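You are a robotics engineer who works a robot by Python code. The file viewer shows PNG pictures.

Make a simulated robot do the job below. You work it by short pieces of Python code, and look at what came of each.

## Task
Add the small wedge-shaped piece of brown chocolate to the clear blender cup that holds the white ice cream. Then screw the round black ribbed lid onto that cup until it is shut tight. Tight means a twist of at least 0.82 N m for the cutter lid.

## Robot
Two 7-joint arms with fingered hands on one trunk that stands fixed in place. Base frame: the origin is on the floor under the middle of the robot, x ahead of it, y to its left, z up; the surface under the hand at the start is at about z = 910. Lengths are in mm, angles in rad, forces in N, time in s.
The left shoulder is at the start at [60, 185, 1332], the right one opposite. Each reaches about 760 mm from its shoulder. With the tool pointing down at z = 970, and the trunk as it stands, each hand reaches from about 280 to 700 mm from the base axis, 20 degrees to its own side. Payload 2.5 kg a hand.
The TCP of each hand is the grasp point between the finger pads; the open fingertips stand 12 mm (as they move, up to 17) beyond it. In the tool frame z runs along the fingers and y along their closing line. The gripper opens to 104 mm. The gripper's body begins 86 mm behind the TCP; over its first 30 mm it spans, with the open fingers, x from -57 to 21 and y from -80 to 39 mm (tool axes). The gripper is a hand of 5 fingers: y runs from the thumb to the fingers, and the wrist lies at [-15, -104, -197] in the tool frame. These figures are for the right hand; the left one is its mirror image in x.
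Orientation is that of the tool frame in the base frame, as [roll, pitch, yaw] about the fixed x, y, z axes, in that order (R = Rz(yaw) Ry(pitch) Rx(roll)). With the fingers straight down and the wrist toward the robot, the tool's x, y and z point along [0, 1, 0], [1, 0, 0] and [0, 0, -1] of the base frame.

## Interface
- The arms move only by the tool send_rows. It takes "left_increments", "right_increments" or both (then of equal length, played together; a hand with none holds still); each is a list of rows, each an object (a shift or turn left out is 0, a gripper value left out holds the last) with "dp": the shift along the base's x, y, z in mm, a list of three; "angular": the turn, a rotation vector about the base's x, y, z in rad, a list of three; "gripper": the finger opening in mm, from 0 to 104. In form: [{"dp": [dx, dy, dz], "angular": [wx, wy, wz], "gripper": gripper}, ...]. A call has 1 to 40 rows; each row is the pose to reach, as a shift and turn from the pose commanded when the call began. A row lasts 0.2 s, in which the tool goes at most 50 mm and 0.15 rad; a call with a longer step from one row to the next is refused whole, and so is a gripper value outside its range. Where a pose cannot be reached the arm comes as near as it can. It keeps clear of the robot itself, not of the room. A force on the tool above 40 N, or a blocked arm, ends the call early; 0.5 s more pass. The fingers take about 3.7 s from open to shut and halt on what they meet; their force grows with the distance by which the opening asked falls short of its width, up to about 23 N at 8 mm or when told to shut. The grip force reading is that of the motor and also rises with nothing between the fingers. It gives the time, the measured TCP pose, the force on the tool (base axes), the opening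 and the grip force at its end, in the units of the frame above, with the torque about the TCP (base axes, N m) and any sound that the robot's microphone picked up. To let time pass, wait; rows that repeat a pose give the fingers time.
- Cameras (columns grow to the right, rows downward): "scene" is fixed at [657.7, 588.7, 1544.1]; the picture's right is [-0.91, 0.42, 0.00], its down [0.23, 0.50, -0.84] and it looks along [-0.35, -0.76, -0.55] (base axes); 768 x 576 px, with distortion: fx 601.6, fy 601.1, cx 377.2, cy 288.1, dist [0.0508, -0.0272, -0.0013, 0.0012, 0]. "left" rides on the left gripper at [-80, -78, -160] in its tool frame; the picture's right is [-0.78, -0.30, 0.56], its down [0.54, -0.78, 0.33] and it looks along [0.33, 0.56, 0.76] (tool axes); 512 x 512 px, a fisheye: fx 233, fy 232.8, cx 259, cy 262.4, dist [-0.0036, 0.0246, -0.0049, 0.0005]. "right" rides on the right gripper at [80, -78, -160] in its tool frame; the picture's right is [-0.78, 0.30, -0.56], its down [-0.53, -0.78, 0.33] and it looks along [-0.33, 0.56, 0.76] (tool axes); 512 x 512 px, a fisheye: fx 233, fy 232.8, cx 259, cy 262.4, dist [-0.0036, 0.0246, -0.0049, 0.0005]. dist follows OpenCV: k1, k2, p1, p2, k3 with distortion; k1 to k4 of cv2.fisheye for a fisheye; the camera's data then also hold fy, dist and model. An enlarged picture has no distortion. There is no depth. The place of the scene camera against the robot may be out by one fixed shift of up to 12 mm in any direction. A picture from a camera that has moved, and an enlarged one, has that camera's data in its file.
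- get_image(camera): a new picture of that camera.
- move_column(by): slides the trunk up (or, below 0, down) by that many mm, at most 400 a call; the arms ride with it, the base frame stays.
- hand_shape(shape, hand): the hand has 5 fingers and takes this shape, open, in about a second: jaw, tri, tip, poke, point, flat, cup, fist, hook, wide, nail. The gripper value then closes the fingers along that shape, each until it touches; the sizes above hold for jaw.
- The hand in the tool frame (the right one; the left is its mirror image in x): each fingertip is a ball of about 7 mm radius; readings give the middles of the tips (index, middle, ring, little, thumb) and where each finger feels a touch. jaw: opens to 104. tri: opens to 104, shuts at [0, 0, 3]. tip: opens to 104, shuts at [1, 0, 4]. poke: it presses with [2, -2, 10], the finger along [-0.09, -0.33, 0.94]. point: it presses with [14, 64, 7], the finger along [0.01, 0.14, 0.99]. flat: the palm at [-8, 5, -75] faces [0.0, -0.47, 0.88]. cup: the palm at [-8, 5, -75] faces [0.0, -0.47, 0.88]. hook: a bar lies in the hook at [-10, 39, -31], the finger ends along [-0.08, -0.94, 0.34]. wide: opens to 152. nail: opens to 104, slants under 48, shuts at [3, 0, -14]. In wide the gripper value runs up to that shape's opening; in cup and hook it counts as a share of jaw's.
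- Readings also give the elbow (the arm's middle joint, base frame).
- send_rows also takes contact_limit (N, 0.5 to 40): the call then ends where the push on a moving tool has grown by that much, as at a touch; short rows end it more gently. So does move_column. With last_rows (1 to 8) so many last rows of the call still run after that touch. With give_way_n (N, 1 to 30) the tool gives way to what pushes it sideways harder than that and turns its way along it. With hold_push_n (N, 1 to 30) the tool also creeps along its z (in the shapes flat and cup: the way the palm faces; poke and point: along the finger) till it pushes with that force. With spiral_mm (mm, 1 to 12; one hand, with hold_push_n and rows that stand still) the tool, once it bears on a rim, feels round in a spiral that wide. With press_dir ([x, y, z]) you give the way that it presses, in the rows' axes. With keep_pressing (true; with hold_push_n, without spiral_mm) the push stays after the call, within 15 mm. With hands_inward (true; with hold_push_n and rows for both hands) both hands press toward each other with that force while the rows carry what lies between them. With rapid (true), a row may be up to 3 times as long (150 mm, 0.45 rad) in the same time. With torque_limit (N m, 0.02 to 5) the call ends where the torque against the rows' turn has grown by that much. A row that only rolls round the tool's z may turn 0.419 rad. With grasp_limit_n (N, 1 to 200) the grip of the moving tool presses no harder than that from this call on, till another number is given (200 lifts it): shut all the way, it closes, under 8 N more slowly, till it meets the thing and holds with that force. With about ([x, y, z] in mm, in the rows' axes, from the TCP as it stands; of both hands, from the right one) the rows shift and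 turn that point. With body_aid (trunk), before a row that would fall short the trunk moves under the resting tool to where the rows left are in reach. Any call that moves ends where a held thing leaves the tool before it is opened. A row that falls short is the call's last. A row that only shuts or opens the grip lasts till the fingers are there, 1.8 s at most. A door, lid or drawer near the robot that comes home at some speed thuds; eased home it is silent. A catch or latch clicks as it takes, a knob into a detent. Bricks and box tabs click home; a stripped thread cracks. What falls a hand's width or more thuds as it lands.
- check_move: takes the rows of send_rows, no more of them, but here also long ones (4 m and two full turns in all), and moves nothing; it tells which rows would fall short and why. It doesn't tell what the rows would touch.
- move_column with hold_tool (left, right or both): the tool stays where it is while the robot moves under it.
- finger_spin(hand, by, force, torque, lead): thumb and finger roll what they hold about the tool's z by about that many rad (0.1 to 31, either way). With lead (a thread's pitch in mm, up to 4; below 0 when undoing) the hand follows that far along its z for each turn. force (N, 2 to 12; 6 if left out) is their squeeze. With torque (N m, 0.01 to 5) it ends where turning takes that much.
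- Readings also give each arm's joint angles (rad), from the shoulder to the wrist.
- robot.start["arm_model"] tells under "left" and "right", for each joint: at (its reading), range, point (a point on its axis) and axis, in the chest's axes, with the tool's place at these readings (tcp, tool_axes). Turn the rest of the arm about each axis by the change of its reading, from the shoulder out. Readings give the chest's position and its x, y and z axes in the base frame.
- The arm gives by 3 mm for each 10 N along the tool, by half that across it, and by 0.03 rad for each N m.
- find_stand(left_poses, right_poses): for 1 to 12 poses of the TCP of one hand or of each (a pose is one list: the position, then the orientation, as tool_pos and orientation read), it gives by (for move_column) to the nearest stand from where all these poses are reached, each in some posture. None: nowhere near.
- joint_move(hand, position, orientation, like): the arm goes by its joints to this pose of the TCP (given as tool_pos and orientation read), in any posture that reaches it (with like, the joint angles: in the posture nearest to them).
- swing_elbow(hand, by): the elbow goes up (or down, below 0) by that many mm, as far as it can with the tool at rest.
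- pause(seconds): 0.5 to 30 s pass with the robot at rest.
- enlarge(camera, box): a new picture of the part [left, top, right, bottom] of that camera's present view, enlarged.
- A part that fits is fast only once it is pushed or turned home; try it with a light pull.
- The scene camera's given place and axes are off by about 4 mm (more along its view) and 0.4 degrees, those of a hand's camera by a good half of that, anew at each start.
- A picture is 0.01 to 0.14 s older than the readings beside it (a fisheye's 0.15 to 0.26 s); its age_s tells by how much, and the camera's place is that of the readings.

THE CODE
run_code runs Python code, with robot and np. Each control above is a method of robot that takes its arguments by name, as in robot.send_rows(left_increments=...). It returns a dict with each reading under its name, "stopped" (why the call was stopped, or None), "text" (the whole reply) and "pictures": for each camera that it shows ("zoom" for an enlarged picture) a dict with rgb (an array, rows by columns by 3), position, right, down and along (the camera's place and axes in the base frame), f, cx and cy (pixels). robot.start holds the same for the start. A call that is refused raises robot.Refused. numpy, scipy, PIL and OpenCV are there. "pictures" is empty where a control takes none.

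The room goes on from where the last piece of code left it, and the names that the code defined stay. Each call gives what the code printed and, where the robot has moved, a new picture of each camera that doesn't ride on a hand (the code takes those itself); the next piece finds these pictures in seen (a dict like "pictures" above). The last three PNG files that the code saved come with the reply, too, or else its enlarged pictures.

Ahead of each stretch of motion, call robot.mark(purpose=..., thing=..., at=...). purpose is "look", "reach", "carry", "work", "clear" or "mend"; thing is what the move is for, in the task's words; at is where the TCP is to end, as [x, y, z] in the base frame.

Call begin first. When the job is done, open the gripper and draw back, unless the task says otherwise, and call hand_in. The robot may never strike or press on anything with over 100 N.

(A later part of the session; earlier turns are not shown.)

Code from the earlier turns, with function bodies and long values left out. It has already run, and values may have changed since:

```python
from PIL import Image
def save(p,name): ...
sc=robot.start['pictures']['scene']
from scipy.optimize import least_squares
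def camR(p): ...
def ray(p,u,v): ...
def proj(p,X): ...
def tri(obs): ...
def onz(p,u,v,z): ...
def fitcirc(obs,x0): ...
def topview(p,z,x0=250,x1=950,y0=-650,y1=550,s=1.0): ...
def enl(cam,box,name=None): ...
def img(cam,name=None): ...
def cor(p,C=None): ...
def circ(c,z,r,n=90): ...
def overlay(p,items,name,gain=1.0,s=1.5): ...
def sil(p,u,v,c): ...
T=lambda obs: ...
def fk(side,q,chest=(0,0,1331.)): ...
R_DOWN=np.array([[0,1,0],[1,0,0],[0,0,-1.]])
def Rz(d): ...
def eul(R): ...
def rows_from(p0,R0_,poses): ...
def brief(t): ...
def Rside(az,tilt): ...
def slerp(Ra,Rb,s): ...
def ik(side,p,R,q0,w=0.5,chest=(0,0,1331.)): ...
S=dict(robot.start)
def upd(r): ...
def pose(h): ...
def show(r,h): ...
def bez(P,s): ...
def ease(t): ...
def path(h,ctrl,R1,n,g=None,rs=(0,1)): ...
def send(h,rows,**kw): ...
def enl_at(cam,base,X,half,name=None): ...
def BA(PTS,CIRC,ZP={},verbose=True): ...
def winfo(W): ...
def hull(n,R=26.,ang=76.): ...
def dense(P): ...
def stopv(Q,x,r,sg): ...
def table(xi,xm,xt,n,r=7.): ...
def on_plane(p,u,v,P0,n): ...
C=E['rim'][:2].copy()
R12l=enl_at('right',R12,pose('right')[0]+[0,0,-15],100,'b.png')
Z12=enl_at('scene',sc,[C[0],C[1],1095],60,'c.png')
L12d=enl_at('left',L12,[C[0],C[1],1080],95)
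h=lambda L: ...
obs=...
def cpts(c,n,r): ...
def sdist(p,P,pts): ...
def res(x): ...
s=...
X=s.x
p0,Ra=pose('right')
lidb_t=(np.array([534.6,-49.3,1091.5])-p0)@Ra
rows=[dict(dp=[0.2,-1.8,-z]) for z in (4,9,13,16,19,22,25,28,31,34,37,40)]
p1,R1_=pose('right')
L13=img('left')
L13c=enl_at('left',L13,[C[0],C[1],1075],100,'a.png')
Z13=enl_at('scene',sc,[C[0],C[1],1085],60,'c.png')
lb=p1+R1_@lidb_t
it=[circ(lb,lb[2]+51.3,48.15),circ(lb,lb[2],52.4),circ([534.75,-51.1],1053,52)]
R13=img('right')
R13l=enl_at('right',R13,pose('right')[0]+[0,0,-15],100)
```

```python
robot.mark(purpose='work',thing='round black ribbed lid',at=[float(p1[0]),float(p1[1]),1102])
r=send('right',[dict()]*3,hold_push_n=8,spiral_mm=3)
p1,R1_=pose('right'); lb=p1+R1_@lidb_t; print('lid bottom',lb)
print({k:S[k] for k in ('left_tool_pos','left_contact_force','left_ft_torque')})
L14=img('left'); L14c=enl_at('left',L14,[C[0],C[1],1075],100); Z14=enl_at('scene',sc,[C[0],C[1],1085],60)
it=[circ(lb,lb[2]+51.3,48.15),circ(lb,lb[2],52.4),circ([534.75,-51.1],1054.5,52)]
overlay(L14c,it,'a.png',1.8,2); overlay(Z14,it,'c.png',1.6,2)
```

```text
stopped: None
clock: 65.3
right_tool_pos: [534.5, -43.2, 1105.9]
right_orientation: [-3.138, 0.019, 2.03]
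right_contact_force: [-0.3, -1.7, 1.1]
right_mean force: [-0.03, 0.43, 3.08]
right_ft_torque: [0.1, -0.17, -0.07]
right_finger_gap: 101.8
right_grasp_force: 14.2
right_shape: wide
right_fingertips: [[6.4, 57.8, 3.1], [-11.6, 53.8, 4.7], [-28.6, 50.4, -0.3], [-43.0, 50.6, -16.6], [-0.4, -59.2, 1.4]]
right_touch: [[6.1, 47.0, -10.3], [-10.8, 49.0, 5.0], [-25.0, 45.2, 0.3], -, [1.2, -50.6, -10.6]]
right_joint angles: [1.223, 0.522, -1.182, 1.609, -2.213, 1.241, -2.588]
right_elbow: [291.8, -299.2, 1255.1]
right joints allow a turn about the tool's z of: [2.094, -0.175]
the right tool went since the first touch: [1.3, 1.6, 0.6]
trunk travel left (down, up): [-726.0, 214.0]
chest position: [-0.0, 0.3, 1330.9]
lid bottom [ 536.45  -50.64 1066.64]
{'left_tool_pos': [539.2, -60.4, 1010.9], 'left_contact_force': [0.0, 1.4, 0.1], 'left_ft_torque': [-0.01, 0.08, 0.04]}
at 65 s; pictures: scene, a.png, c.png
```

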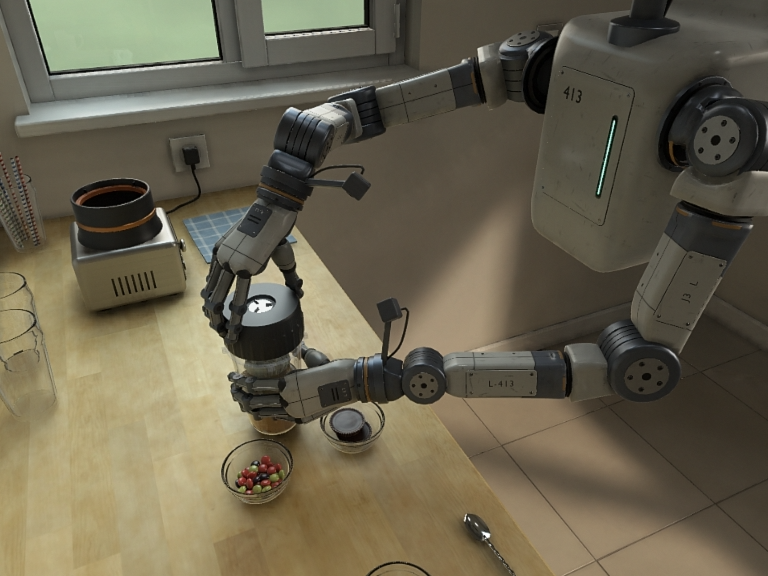

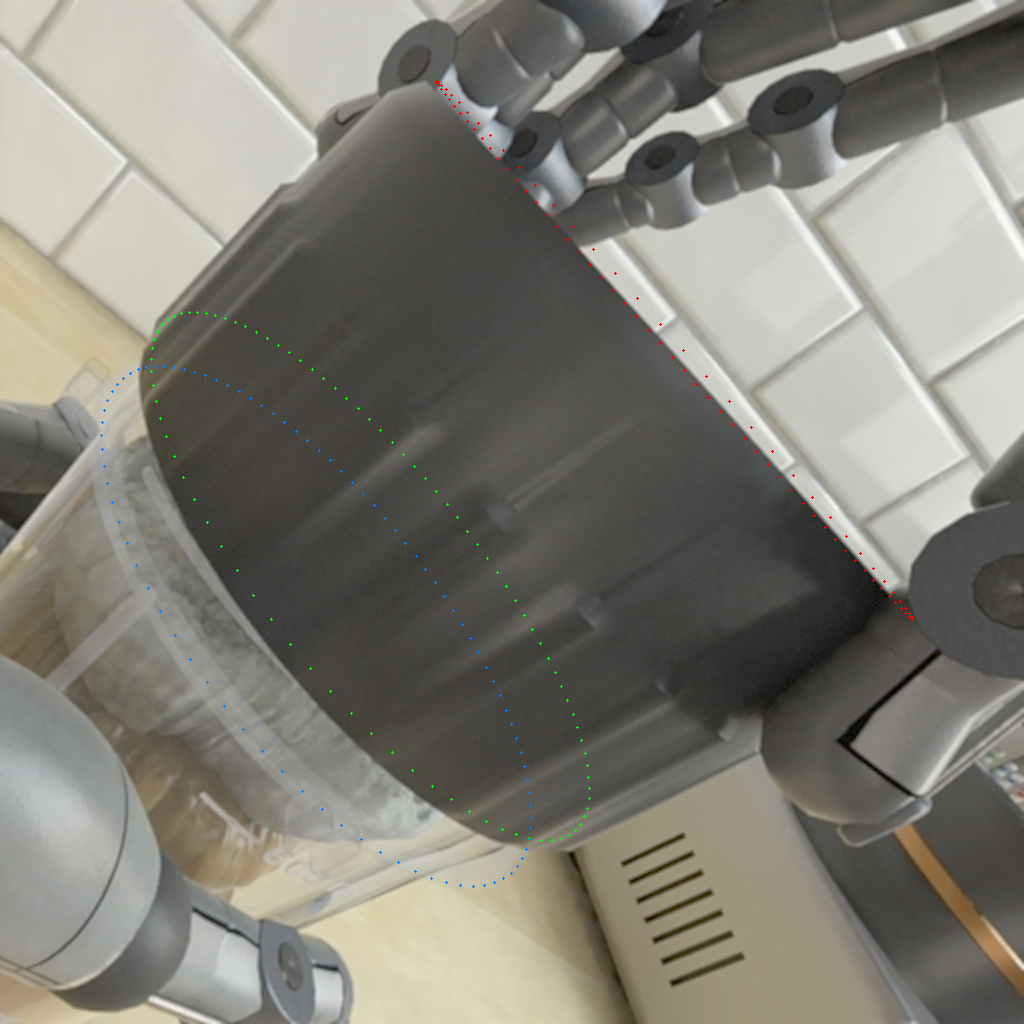

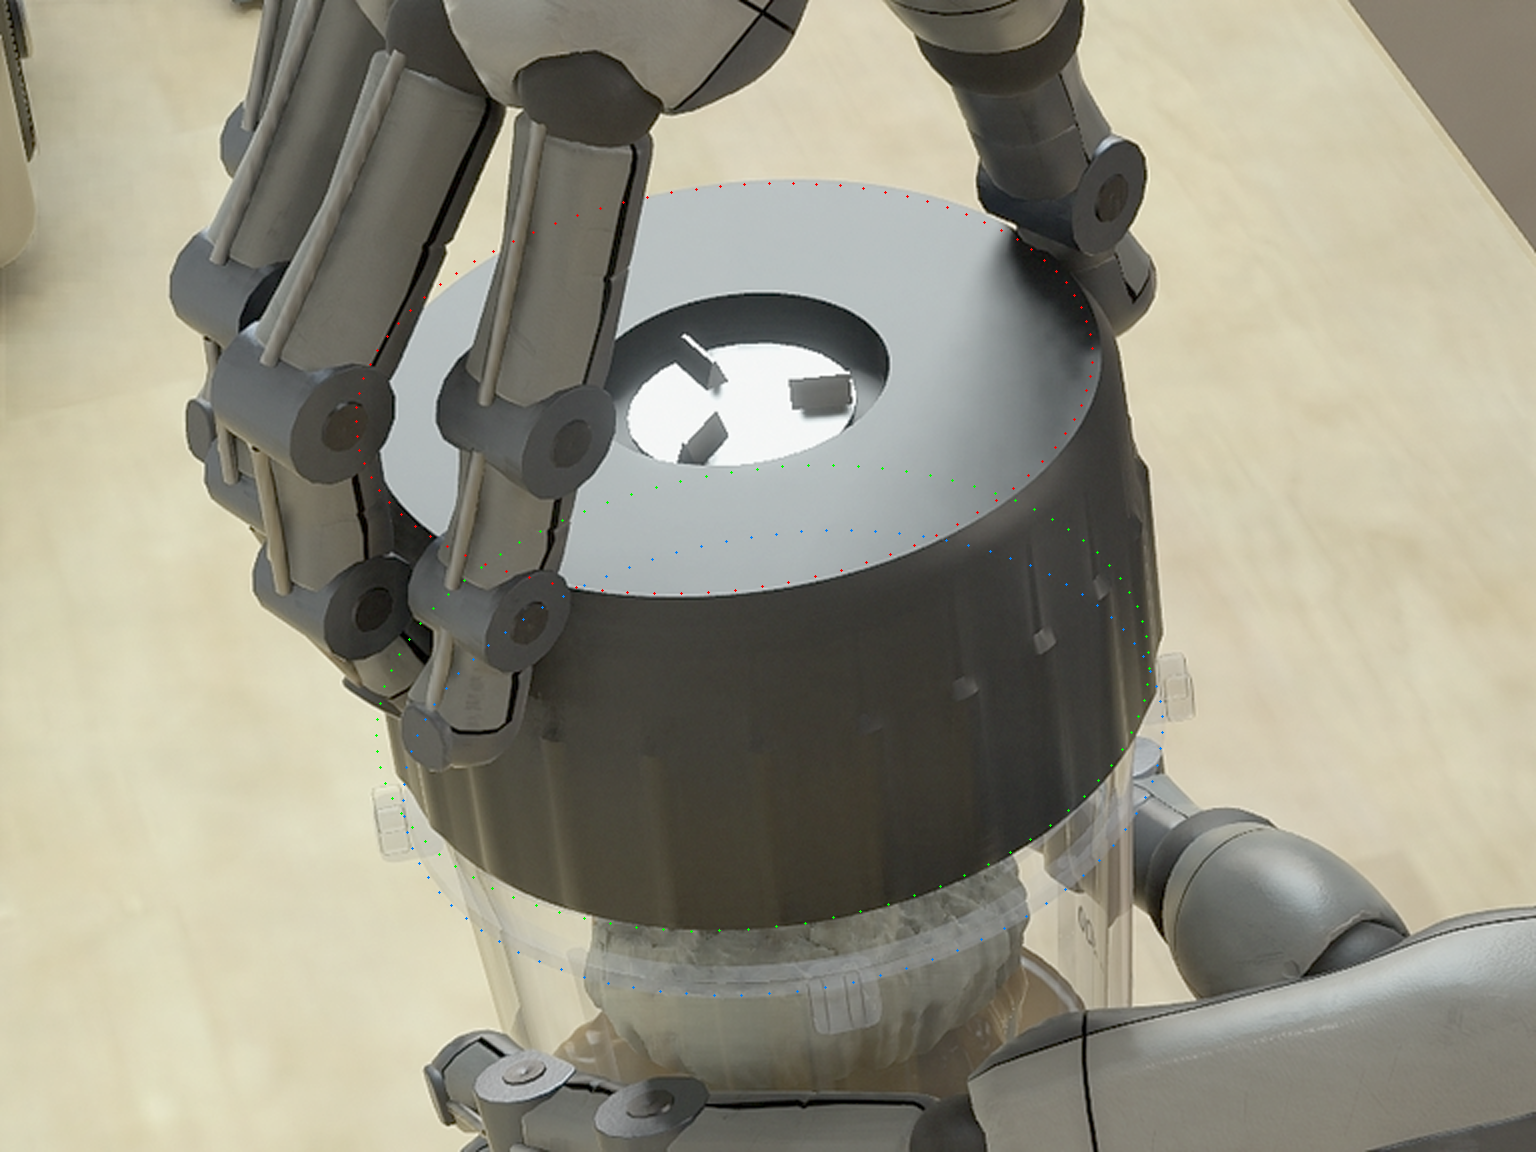

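```python
def fitlid(obs,z0=1066):
    def res(x):
        n=np.array([x[3],x[4],1]); out=[]
        for k,p,pts in obs:
            off={'scene':np.zeros(3),'left':x[5:8],'right':x[8:11]}[p['cam']]
            P={'bot':lambda:cpts(x[:3],n,52.44),'top':lambda:cpts(x[:3]+51.0*n,n,48.15)}[k]()
            out+=sdist(p,P+off,np.array(pts))
        return np.r_[np.array(out)/0.25,(x[5:11]-X[10:16])/0.7]
    s=least_squares(res,np.r_[C,z0,0,0,X[10:16]],x_scale=np.r_[1,1,1,.01,.01,np.ones(6)])
    print('bottom',s.x[:3],'tilt deg',np.degrees(s.x[3:5]),s.x[5:],np.std(s.fun)); return s.x
obs=[('top',Z14,h([(660,193),(790,179),(900,190),(980,214),(1090,305),(1101,355),(1060,450),(960,530),(800,586),(670,598),(580,591),(400,510),(450,283)])),
('bot',Z14,h([(480,870),(580,912),(720,931),(850,919),(970,882),(1070,820),(1130,750),(420,815)])),
('bot',L14c,h([(139,375),(150,445),(190,535),(250,630),(330,720),(400,782),(470,830),(520,847)]))]
x=fitlid(obs)
R14=img('right'); R14l=enl_at('right',R14,pose('right')[0]+[0,0,-15],100)
n=np.array([x[3],x[4],1])
overlay(R14l,[cpts(x[:3]+X[13:16]+51*n,n,48.15)[::8],cpts(x[:3]+X[13:16],n,52.4)[::8]],'b.png',1.8,2)
print(R1_[:,2]*57.3)
```

```text
bottom [ 534.56  -51.34 1066.31] tilt deg [0.58 0.73] [-0.04  1.31 -1.31 -1.38  0.41  1.45] 1.0591258417778713
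[  0.3   -1.07 -57.29]
at 65 s; pictures: b.png
```

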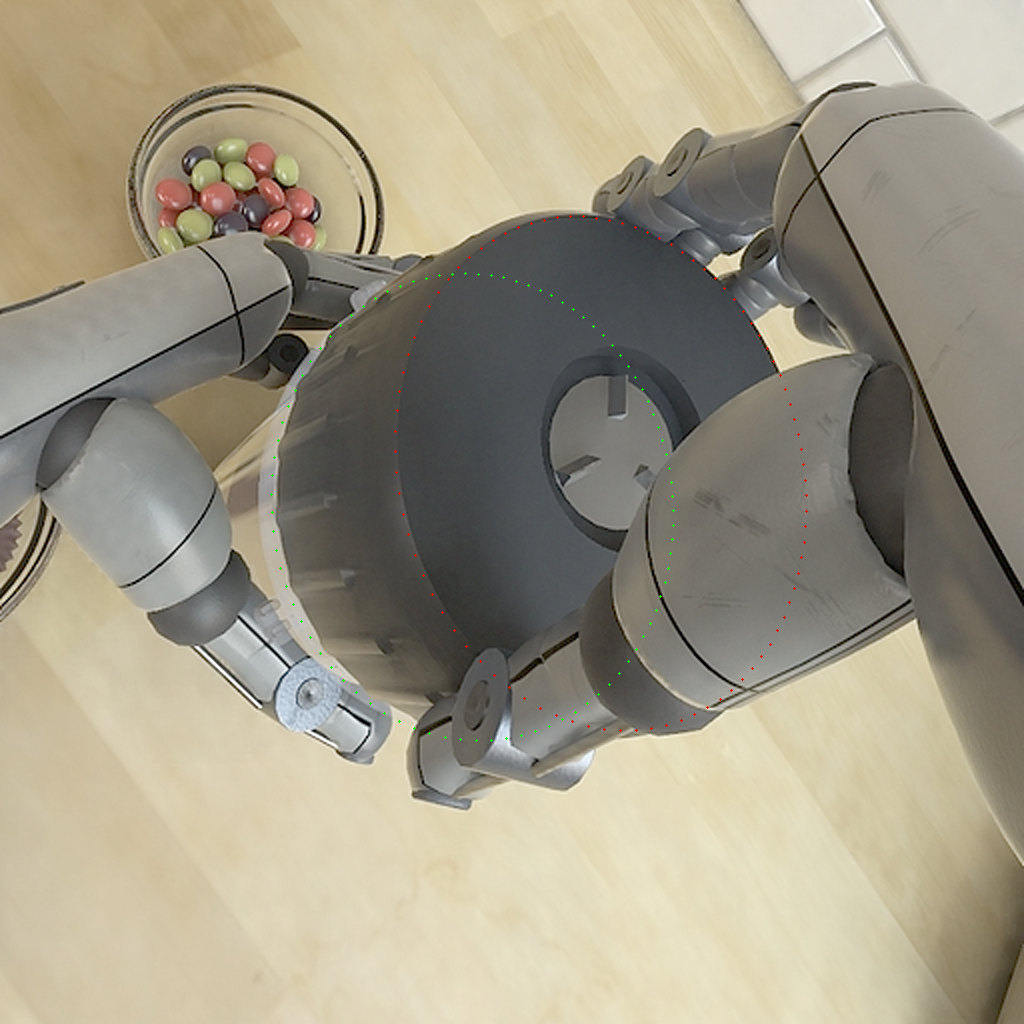

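```python
AX=np.array([534.8,-51.0])
def yawR(): return np.degrees(S['right_orientation'][2])-90
def turn_rows(deg,step=0.14,soft=True):
    tot=np.radians(deg); n=int(np.ceil(abs(tot)/step))+(1 if soft else 0)
    w=np.ones(n)
    if soft: w[0]=w[-1]=0.5
    a=np.cumsum(w)/w.sum()*tot
    p,_=pose('right'); v=np.r_[p[:2]-AX,0]
    return [dict(dp=[float(t) for t in Rz(np.degrees(k))@v-v],angular=[0,0,float(k)]) for k in a]
rows=turn_rows(-100)
t=robot.check_move(right_increments=rows)['text']; print(brief(t))
if 'every row' in t:
    robot.mark(purpose='work',thing='round black ribbed lid',at=[float(v) for v in pose('right')[0]+rows[-1]['dp']])
    r=upd(robot.send_rows(left_increments=[dict(gripper=60.)],right_increments=[dict(gripper=56.)],grasp_limit_n=200)); print(S['left_grasp_force'],S['right_grasp_force'])
    r=upd(robot.send_rows(right_increments=rows,hold_push_n=5,torque_limit=0.6)); show(r,'both')
    L15=img('left'); L15c=enl_at('left',L15,[C[0],C[1],1075],100); Z15=enl_at('scene',sc,[C[0],C[1],1085],60)
    it=[circ(AX,1066.3+51,48.15),circ(AX,1066.3,52.4),circ(AX,1054.5,52)]
    overlay(L15c,it,'a.png',1.8,1.5); overlay(Z15,it,'c.png',1.6,1.5)
```

```text
every row is in reach
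23.0 23.0
stopped: None
clock: 69.2
left_tool_pos: [539.3, -60.8, 1012.5]
left_orientation: [3.12, 1.389, 1.98]
left_contact_force: [2.0, -3.1, 0.5]
left_ft_torque: [0.11, -0.03, -0.15]
left_finger_gap: 82.4
left_grasp_force: 22.9
left_shape: wide
left_fingertips: [[-5.9, 47.2, 4.3], [11.1, 46.2, 3.6], [28.5, 45.5, 0.0], [41.5, 44.2, -13.1], [-0.1, -50.5, 2.9]]
left_touch: [[-7.5, 43.2, -15.8], [10.8, 40.7, 2.8], [28.0, 41.8, -0.6], [41.7, 36.9, -20.7], [-1.6, -42.9, -21.6]]
left_joint angles: [0.215, 0.075, -0.538, 1.347, -0.103, -0.07, 1.737]
left_elbow: [134.0, 195.7, 1068.6]
right_tool_pos: [541.0, -52.2, 1103.7]
right_orientation: [-3.137, 0.013, 0.287]
right_contact_force: [-1.3, 1.8, 1.5]
right_ft_torque: [-0.13, -0.03, 0.11]
right_finger_gap: 100.6
right_grasp_force: 23.3
right_shape: wide
right_fingertips: [[5.6, 56.1, 3.5], [-11.0, 54.3, 4.3], [-28.4, 49.6, 0.9], [-43.0, 50.6, -16.6], [0.8, -58.1, 2.3]]
right_touch: [[6.0, 48.1, -10.9], [-9.6, 50.1, 4.7], [-26.3, 46.2, 1.4], -, [2.0, -50.4, -11.6]]
right_joint angles: [1.337, -0.084, -1.206, 0.869, -2.578, 2.032, -1.161]
right_elbow: [321.5, -143.2, 1276.2]
right joints allow a turn about the tool's z of: [0.175, -1.92]
trunk travel left (down, up): [-726.0, 214.0]
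chest position: [-0.2, 0.7, 1330.9]
at 69 s; pictures: scene, a.png, c.png
```

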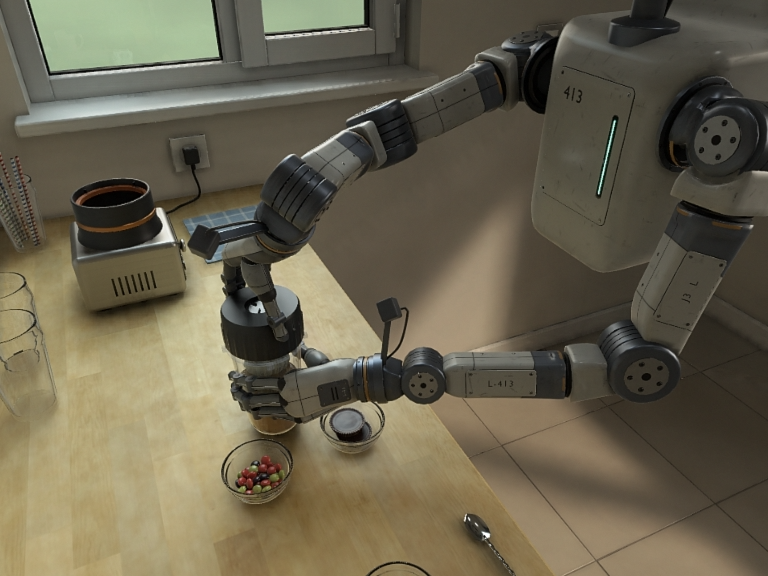

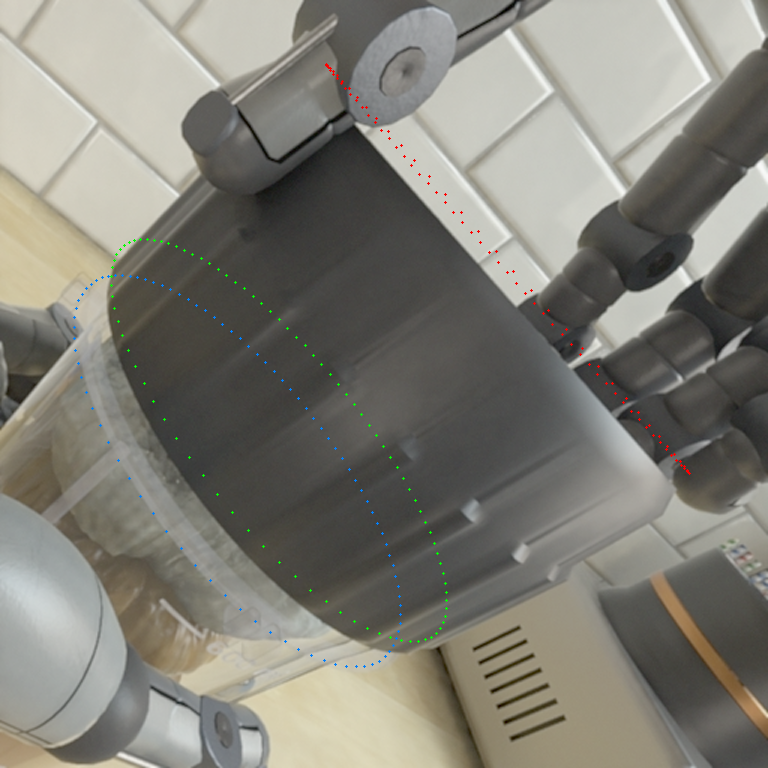

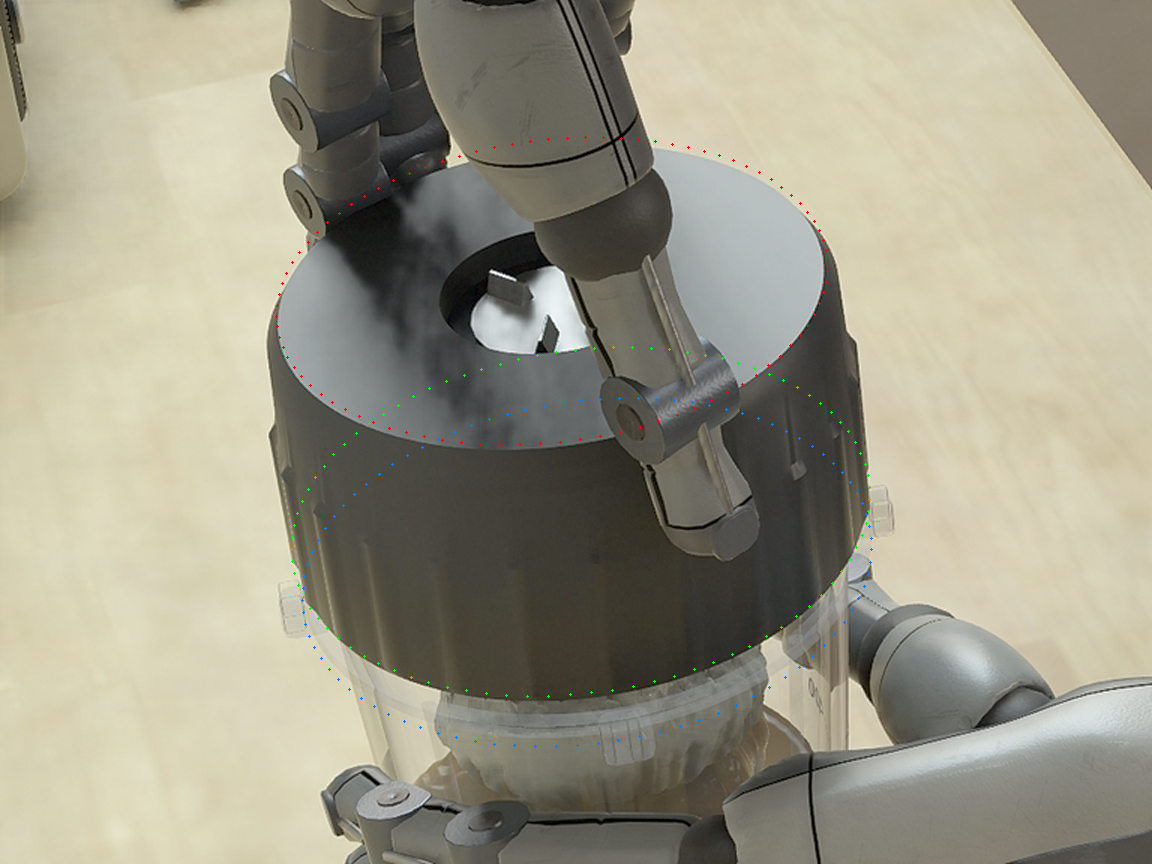

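```python
def regrip(y1,dz=0.):
    p0,Ra=pose('right'); y0=yawR(); n=int(np.ceil(np.radians(y1-y0)/0.143))+1
    w=np.ones(n); w[0]=w[-1]=.5; s=np.cumsum(w)/w.sum(); poses=[]
    Ri=Rz(y0)@R_DOWN; v0=np.r_[p0[:2]-AX,0]; vi=7*Ri[:,0]+0.5*Ri[:,1]
    for k in s:
        Q=Rz((y1-y0)*k); poses.append((np.r_[AX,p0[2]+dz*k]+Q@(v0+(vi-v0)*k),Q@slerp(Ra,Ri,k)))
    rows=[dict(gripper=122.)]+rows_from(p0,Ra,poses)
    rows.append(dict(rows[-1],gripper=56.))
    return rows
def stroke(y1,deg,tl,step=0.14):
    rows=regrip(y1,-0.5); t=robot.check_move(right_increments=rows)['text']; print(brief(t))
    if 'every row' not in t: return None
    robot.mark(purpose='work',thing='round black ribbed lid',at=[float(v) for v in pose('right')[0]+rows[-1]['dp']])
    r=send('right',rows)
    if r['stopped'] is not None or S['right_grasp_force']<15: return r
    rows=turn_rows(-deg,step); t=robot.check_move(right_increments=rows)['text']; print(brief(t))
    if 'every row' not in t: return None
    robot.mark(purpose='work',thing='round black ribbed lid',at=[float(v) for v in pose('right')[0]+rows[-1]['dp']])
    r=upd(robot.send_rows(right_increments=rows,hold_push_n=5,torque_limit=tl)); show(r,'both'); return r
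def look():
    global Lc_,Zc_
    L=img('left'); Lc_=enl_at('left',L,[C[0],C[1],1075],100); Zc_=enl_at('scene',sc,[C[0],C[1],1085],60)
    it=[circ(AX,1066.3+51,48.15),circ(AX,1066.3,52.4),circ(AX,1054.5,52)]
    overlay(Lc_,it,'a.png',1.8,1.5); overlay(Zc_,it,'c.png',1.6,1.5)
r=stroke(27,101,0.6); look()
```

```text
every row is in reach
stopped: None
clock: 75.3
right_tool_pos: [532.7, -44.5, 1103.2]
right_orientation: [-3.135, 0.005, 2.042]
right_contact_force: [1.7, 2.2, 3.8]
right_ft_torque: [-0.07, 0.09, -0.05]
right_finger_gap: 100.6
right_grasp_force: 23.2
right_shape: wide
right_fingertips: [[6.7, 54.8, 4.6], [-10.7, 51.7, 4.1], [-27.8, 49.4, 0.2], [-42.9, 48.4, -15.0], [0.1, -58.7, 1.5]]
right_touch: [[6.2, 45.1, -10.3], [-9.2, 47.6, 4.0], [-26.2, 42.8, 1.0], -, [-0.1, -51.7, -8.1]]
right_joint angles: [1.492, 0.578, -1.557, 1.606, -2.023, 1.016, -2.47]
right_elbow: [299.0, -313.3, 1309.8]
right joints allow a turn about the tool's z of: [2.094, -0.175]
trunk travel left (down, up): [-726.0, 214.0]
chest position: [0.2, 0.2, 1326.8]
every row is in reach
stopped: stopped in row 11 (right hand): the torque grew by the amount asked; the commanded pose is now the measured one
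clock: 78.0
left_tool_pos: [539.3, -60.6, 1012.3]
left_orientation: [3.103, 1.394, 1.938]
left_contact_force: [2.7, 1.4, 1.1]
left_ft_torque: [-0.03, -0.09, -0.38]
left_finger_gap: 81.7
left_grasp_force: 23.0
left_shape: wide
left_fingertips: [[-5.5, 46.2, 3.4], [11.1, 46.2, 3.6], [28.6, 45.0, -0.6], [41.5, 44.2, -13.1], [-0.3, -49.7, 3.2]]
left_touch: [[-8.1, 44.6, -15.3], [11.3, 40.3, 2.7], [28.3, 40.8, 0.2], [41.9, 36.4, -17.7], [-2.1, -42.8, -21.4]]
left_joint angles: [0.239, 0.113, -0.576, 1.349, -0.072, -0.063, 1.756]
left_elbow: [138.2, 202.5, 1070.6]
right_tool_pos: [540.0, -47.4, 1099.9]
right_orientation: [-3.123, -0.002, 0.86]
right_contact_force: [-2.1, -2.2, 2.7]
right_ft_torque: [0.0, 0.09, 0.37]
right_finger_gap: 98.8
right_grasp_force: 23.4
right_shape: wide
right_fingertips: [[5.5, 52.1, 3.1], [-10.6, 54.1, 3.3], [-28.0, 50.9, -0.8], [-42.4, 48.0, -14.1], [1.2, -57.5, 2.9]]
right_touch: [[4.8, 46.5, -11.3], [-10.5, 50.3, 3.9], [-25.4, 46.5, 0.7], -, [1.5, -48.9, -8.2]]
right_joint angles: [1.499, 0.202, -1.567, 1.342, -2.244, 1.714, -1.328]
right_elbow: [327.0, -220.6, 1311.1]
right joints allow a turn about the tool's z of: [0.873, -1.396]
trunk travel left (down, up): [-723.0, 217.0]
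chest position: [-0.4, -1.4, 1328.1]
stopped in row 11 (right hand): the torque grew by the amount asked; the commanded pose is now the measured one
at 78 s; pictures: scene, a.png, c.png
```

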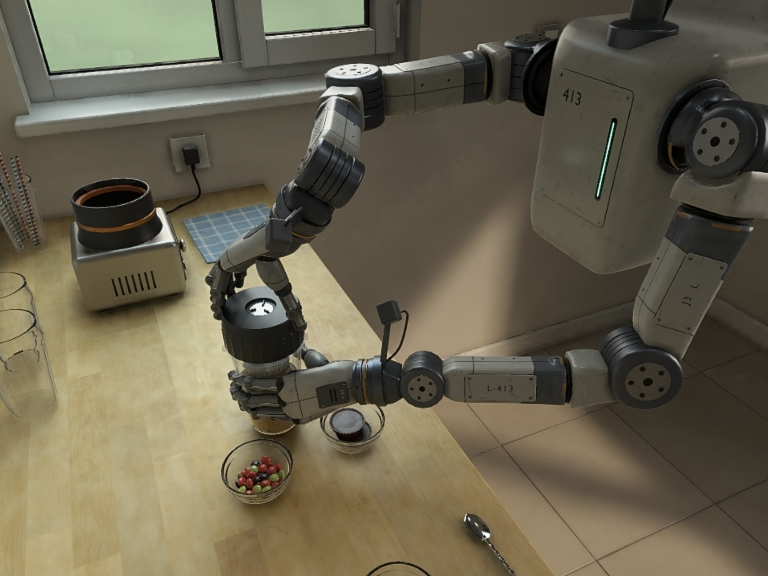

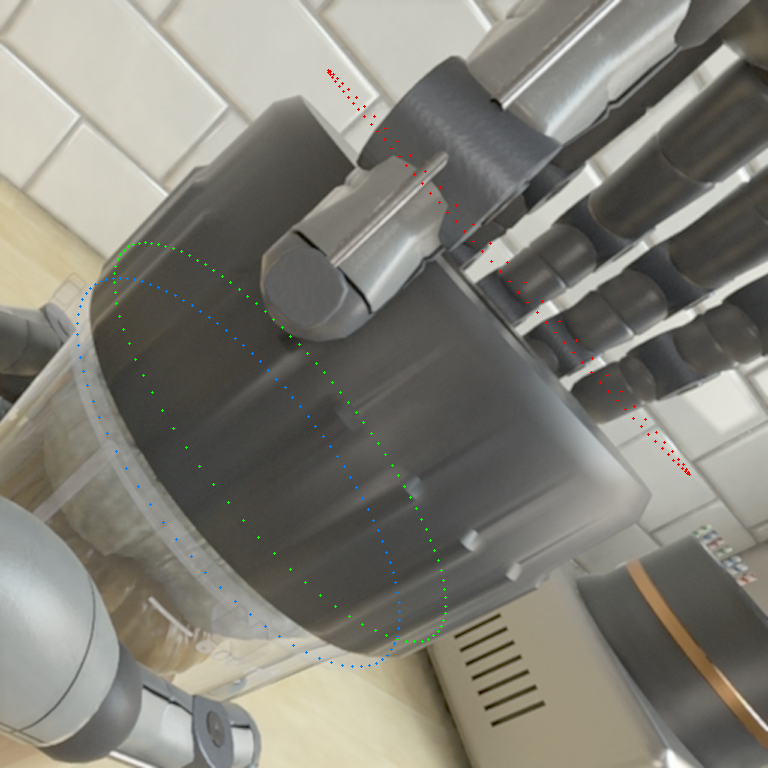

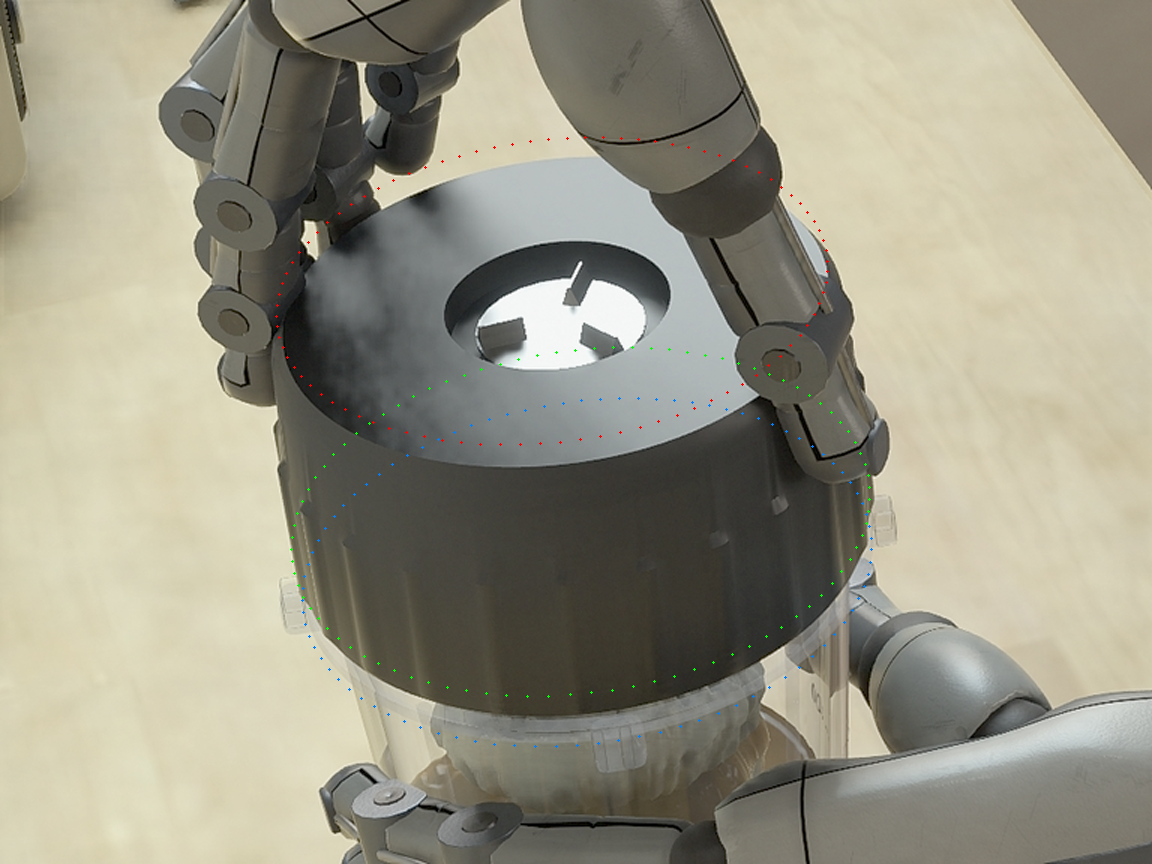

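```python
h15=lambda L:[((u+.5)/1.5-.5,(v+.5)/1.5-.5) for u,v in L]
obs=[('top',Zc_,h15([(400,193),(480,167),(570,157),(800,222),(740,412),(640,452),(510,467),(400,451),(310,395),(285,340)])),
('bot',Zc_,h15([(370,674),(440,701),(540,714),(640,705),(730,677),(800,634)])),
('bot',Lc_,h15([(90,315),(100,365),(135,440),(180,505),(240,577),(300,629),(350,653)]))]
x=fitlid(obs,1061)
L16=img('left'); 
Lg=enl_at('left',L16,[C[0]-10,C[1]+10,1058],85)
im=(255*(Lg['rgb']/255.)**(1/1.3)).astype(np.uint8)
Image.fromarray(im).resize((1200,1200),Image.BICUBIC).rotate(54,Image.BICUBIC).crop((0,300,1200,900)).save('a.png')
Zg=enl_at('scene',sc,[C[0],C[1],1055],35,'b.png')
R16=img('right'); Rg_=enl_at('right',R16,[C[0],C[1],1080],90,'c.png')
```

```text
bottom [ 534.87  -52.67 1061.28] tilt deg [-0.93  0.96] [-1.02  1.73 -0.73 -1.38  0.41  1.45] 0.7643708981075101
at 78 s; pictures: a.png, b.png, c.png
```

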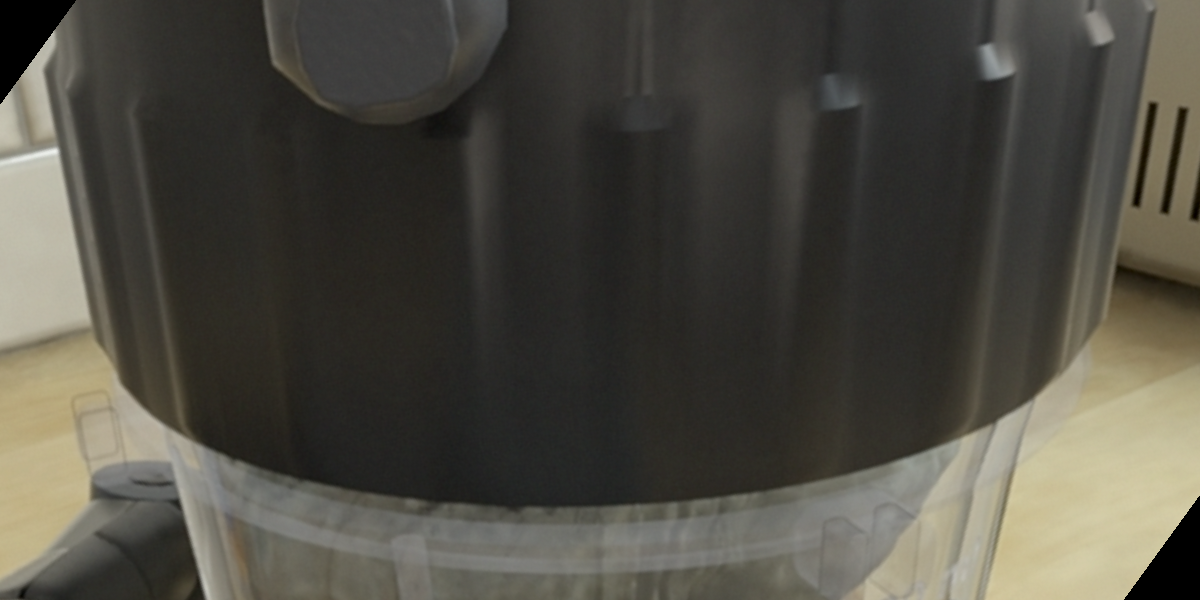

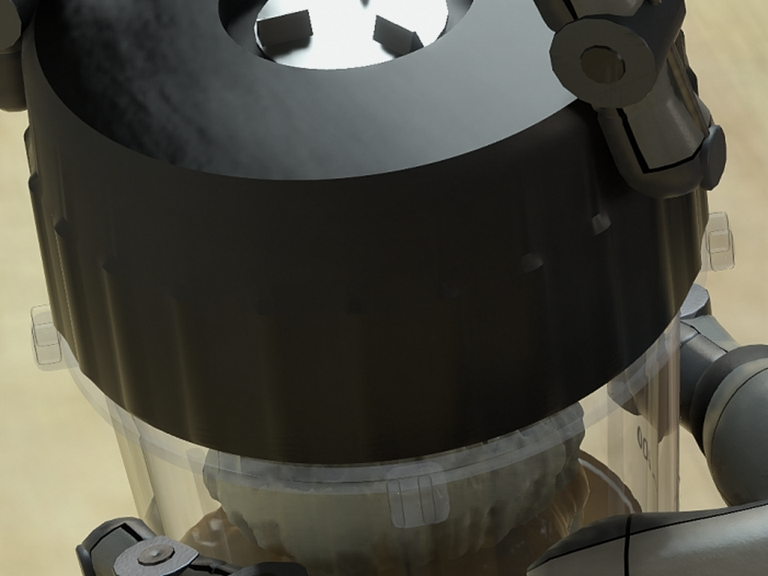

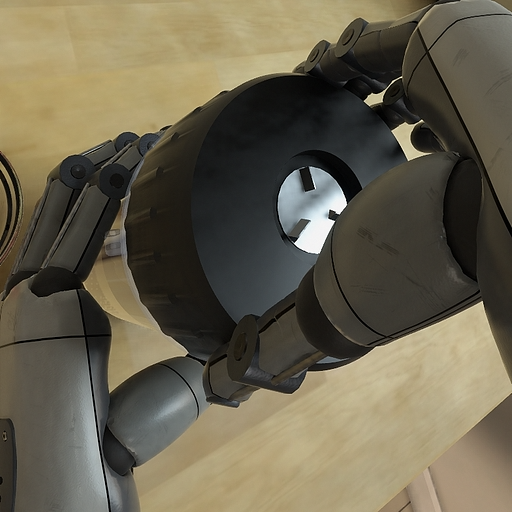

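```python
rows=turn_rows(-30,0.03,False)
robot.mark(purpose='work',thing='round black ribbed lid',at=[float(v) for v in pose('right')[0]+rows[-1]['dp']])
y0=yawR()
r=upd(robot.send_rows(right_increments=rows,hold_push_n=5,torque_limit=0.7)); show(r,'both'); print('turned',yawR()-y0)
look()
R17=img('right'); R17l=enl_at('right',R17,[C[0],C[1],1080],90,'b.png')
```

```text
stopped: stopped in row 6 (right hand): the torque grew by the amount asked; the commanded pose is now the measured one
clock: 80.4
left_tool_pos: [537.7, -60.2, 1011.7]
left_orientation: [3.113, 1.396, 1.911]
left_contact_force: [2.2, 1.9, 0.0]
left_ft_torque: [-0.02, -0.01, -0.88]
left_finger_gap: 81.8
left_grasp_force: 22.6
left_shape: wide
left_fingertips: [[-6.1, 47.0, 2.7], [11.1, 46.2, 3.6], [28.6, 45.0, -0.6], [43.2, 43.9, -12.7], [-0.3, -49.7, 3.2]]
left_touch: [[-8.0, 44.4, -15.8], [10.8, 40.9, 4.6], [27.4, 41.0, -0.8], [43.7, 36.5, -19.3], [-3.5, -43.4, -23.4]]
left_joint angles: [0.279, 0.169, -0.639, 1.339, -0.024, -0.04, 1.787]
left_elbow: [150.8, 218.9, 1074.0]
right_tool_pos: [540.3, -47.2, 1099.8]
right_orientation: [-3.131, -0.001, 0.755]
right_contact_force: [-2.2, -2.2, 1.8]
right_ft_torque: [0.05, 0.06, 0.87]
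right_finger_gap: 99.4
right_grasp_force: 23.0
right_shape: wide
right_fingertips: [[6.6, 51.7, 3.4], [-11.4, 53.6, 4.4], [-27.8, 50.8, 1.8], [-42.4, 48.0, -14.1], [3.3, -57.3, 3.0]]
right_touch: [[4.6, 47.2, -11.3], [-11.2, 49.5, 4.0], [-24.6, 46.0, 0.9], -, [2.0, -50.5, -8.0]]
right_joint angles: [1.497, 0.159, -1.566, 1.281, -2.238, 1.763, -1.253]
right_elbow: [327.6, -210.6, 1309.1]
right joints allow a turn about the tool's z of: [0.698, -1.571]
trunk travel left (down, up): [-722.0, 218.0]
chest position: [-0.4, -0.9, 1328.1]
stopped in row 6 (right hand): the torque grew by the amount asked; the commanded pose is now the measured one
turned -6.016056848873646
at 80 s; pictures: scene, a.png, c.png, b.png
```

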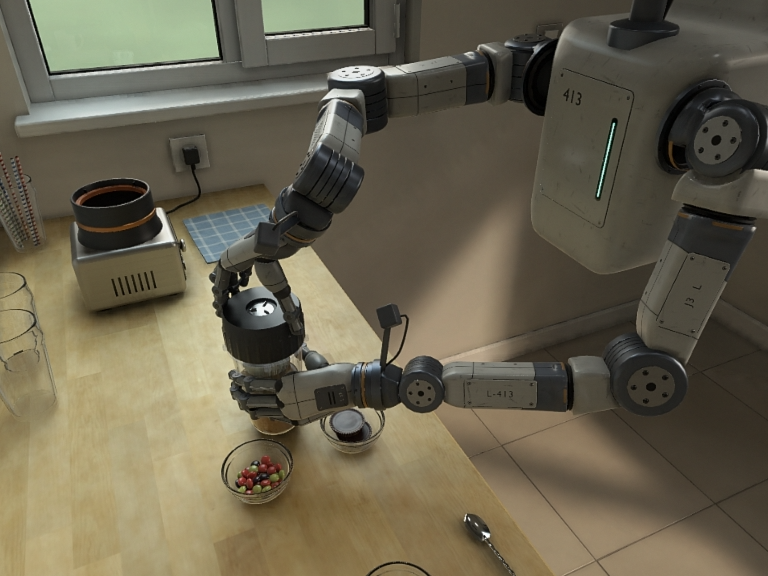

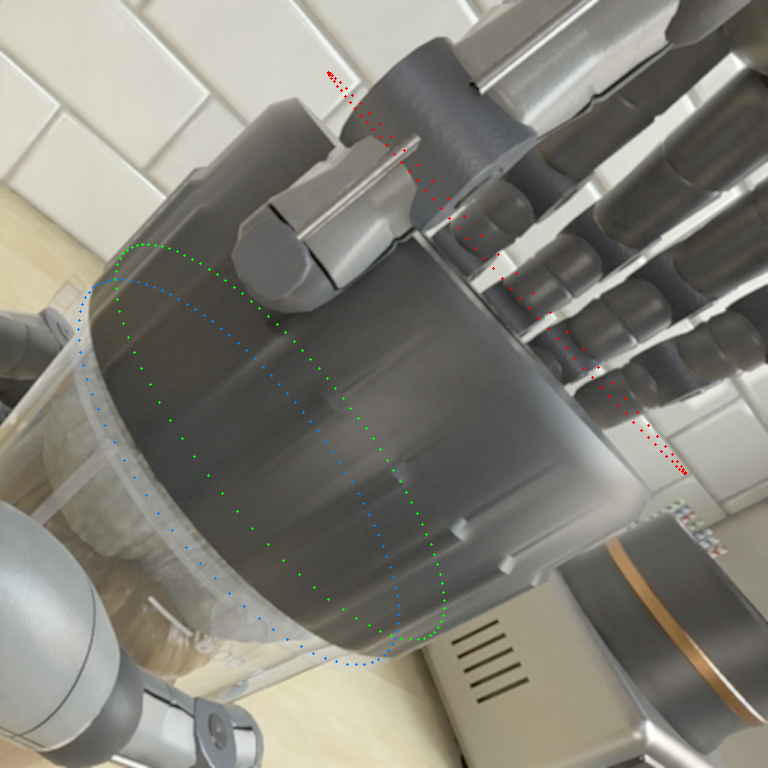

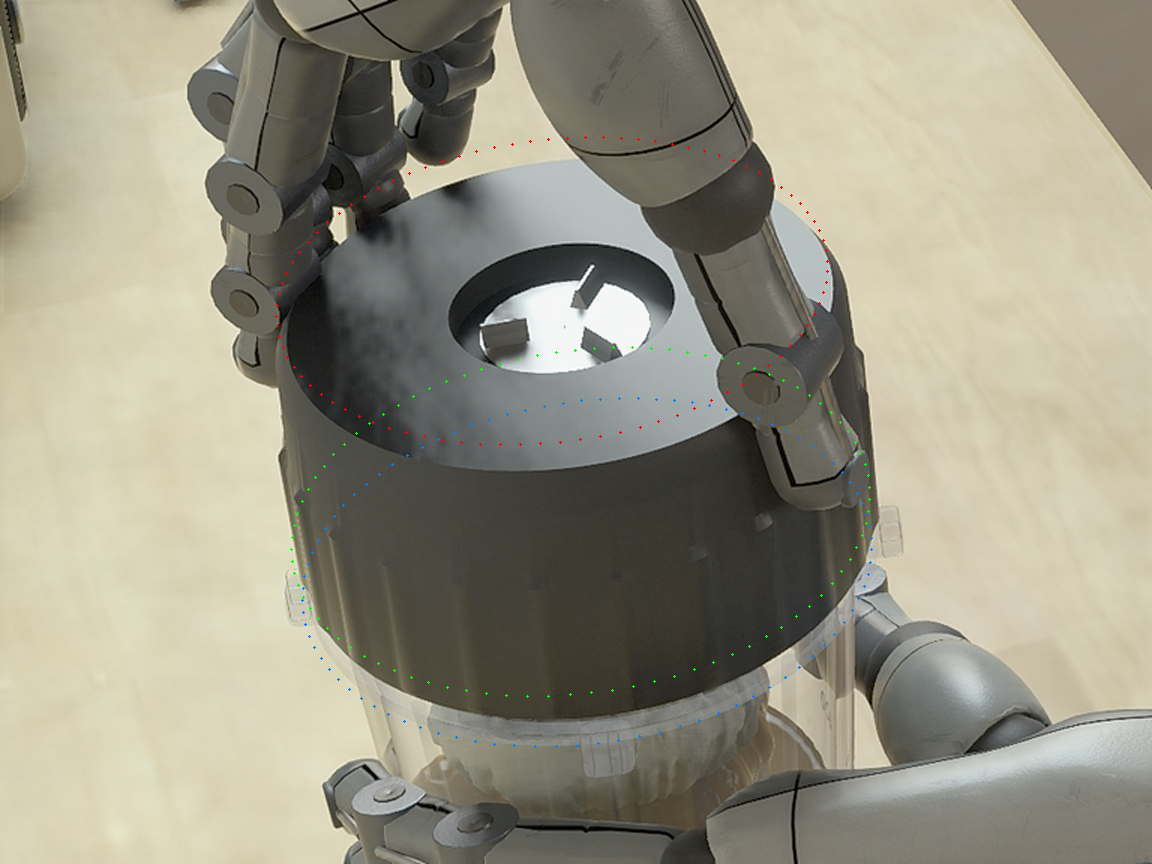

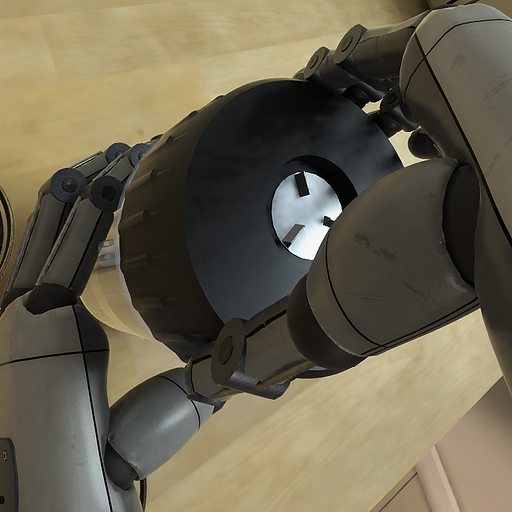

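```python
rows=turn_rows(-9,0.015,False)
y0=yawR()
r=upd(robot.send_rows(right_increments=rows,torque_limit=0.35)); show(r,'both'); print('turned',yawR()-y0)
look()
```

```text
stopped: None
clock: 84.1
left_tool_pos: [537.4, -59.9, 1011.6]
left_orientation: [3.105, 1.397, 1.894]
left_contact_force: [0.2, 2.6, 0.5]
left_ft_torque: [-0.08, 0.04, -1.11]
left_finger_gap: 81.7
left_grasp_force: 23.0
left_shape: wide
left_fingertips: [[-6.3, 45.9, 3.3], [11.0, 44.9, 3.4], [27.2, 45.2, -0.4], [42.4, 44.5, -12.6], [-0.3, -49.9, 2.5]]
left_touch: [[-6.9, 41.4, -0.5], [11.1, 40.2, 2.9], [27.6, 39.9, -0.9], [41.7, 37.5, -15.9], [-2.3, -42.5, -24.0]]
left_joint angles: [0.288, 0.18, -0.649, 1.333, -0.017, -0.033, 1.792]
left_elbow: [150.0, 218.1, 1076.6]
right_tool_pos: [541.4, -47.1, 1100.8]
right_orientation: [-3.13, -0.007, 0.61]
right_contact_force: [-0.5, -2.7, 1.1]
right_ft_torque: [0.07, 0.0, 1.13]
right_finger_gap: 99.3
right_grasp_force: 23.4
right_shape: wide
right_fingertips: [[6.6, 51.7, 3.4], [-11.1, 54.7, 3.8], [-28.1, 51.0, 0.4], [-42.4, 48.0, -14.1], [0.2, -57.4, 1.4]]
right_touch: [[4.3, 46.9, -11.2], [-10.8, 48.3, 4.2], [-24.1, 47.3, 1.0], -, [0.2, -50.0, -8.5]]
right_joint angles: [1.494, 0.101, -1.557, 1.176, -2.222, 1.817, -1.169]
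right_elbow: [332.5, -194.3, 1306.3]
right joints allow a turn about the tool's z of: [0.524, -1.745]
trunk travel left (down, up): [-722.0, 218.0]
chest position: [-0.7, 0.6, 1327.4]
turned -8.307888029396935
at 84 s; pictures: scene, a.png, c.png
```

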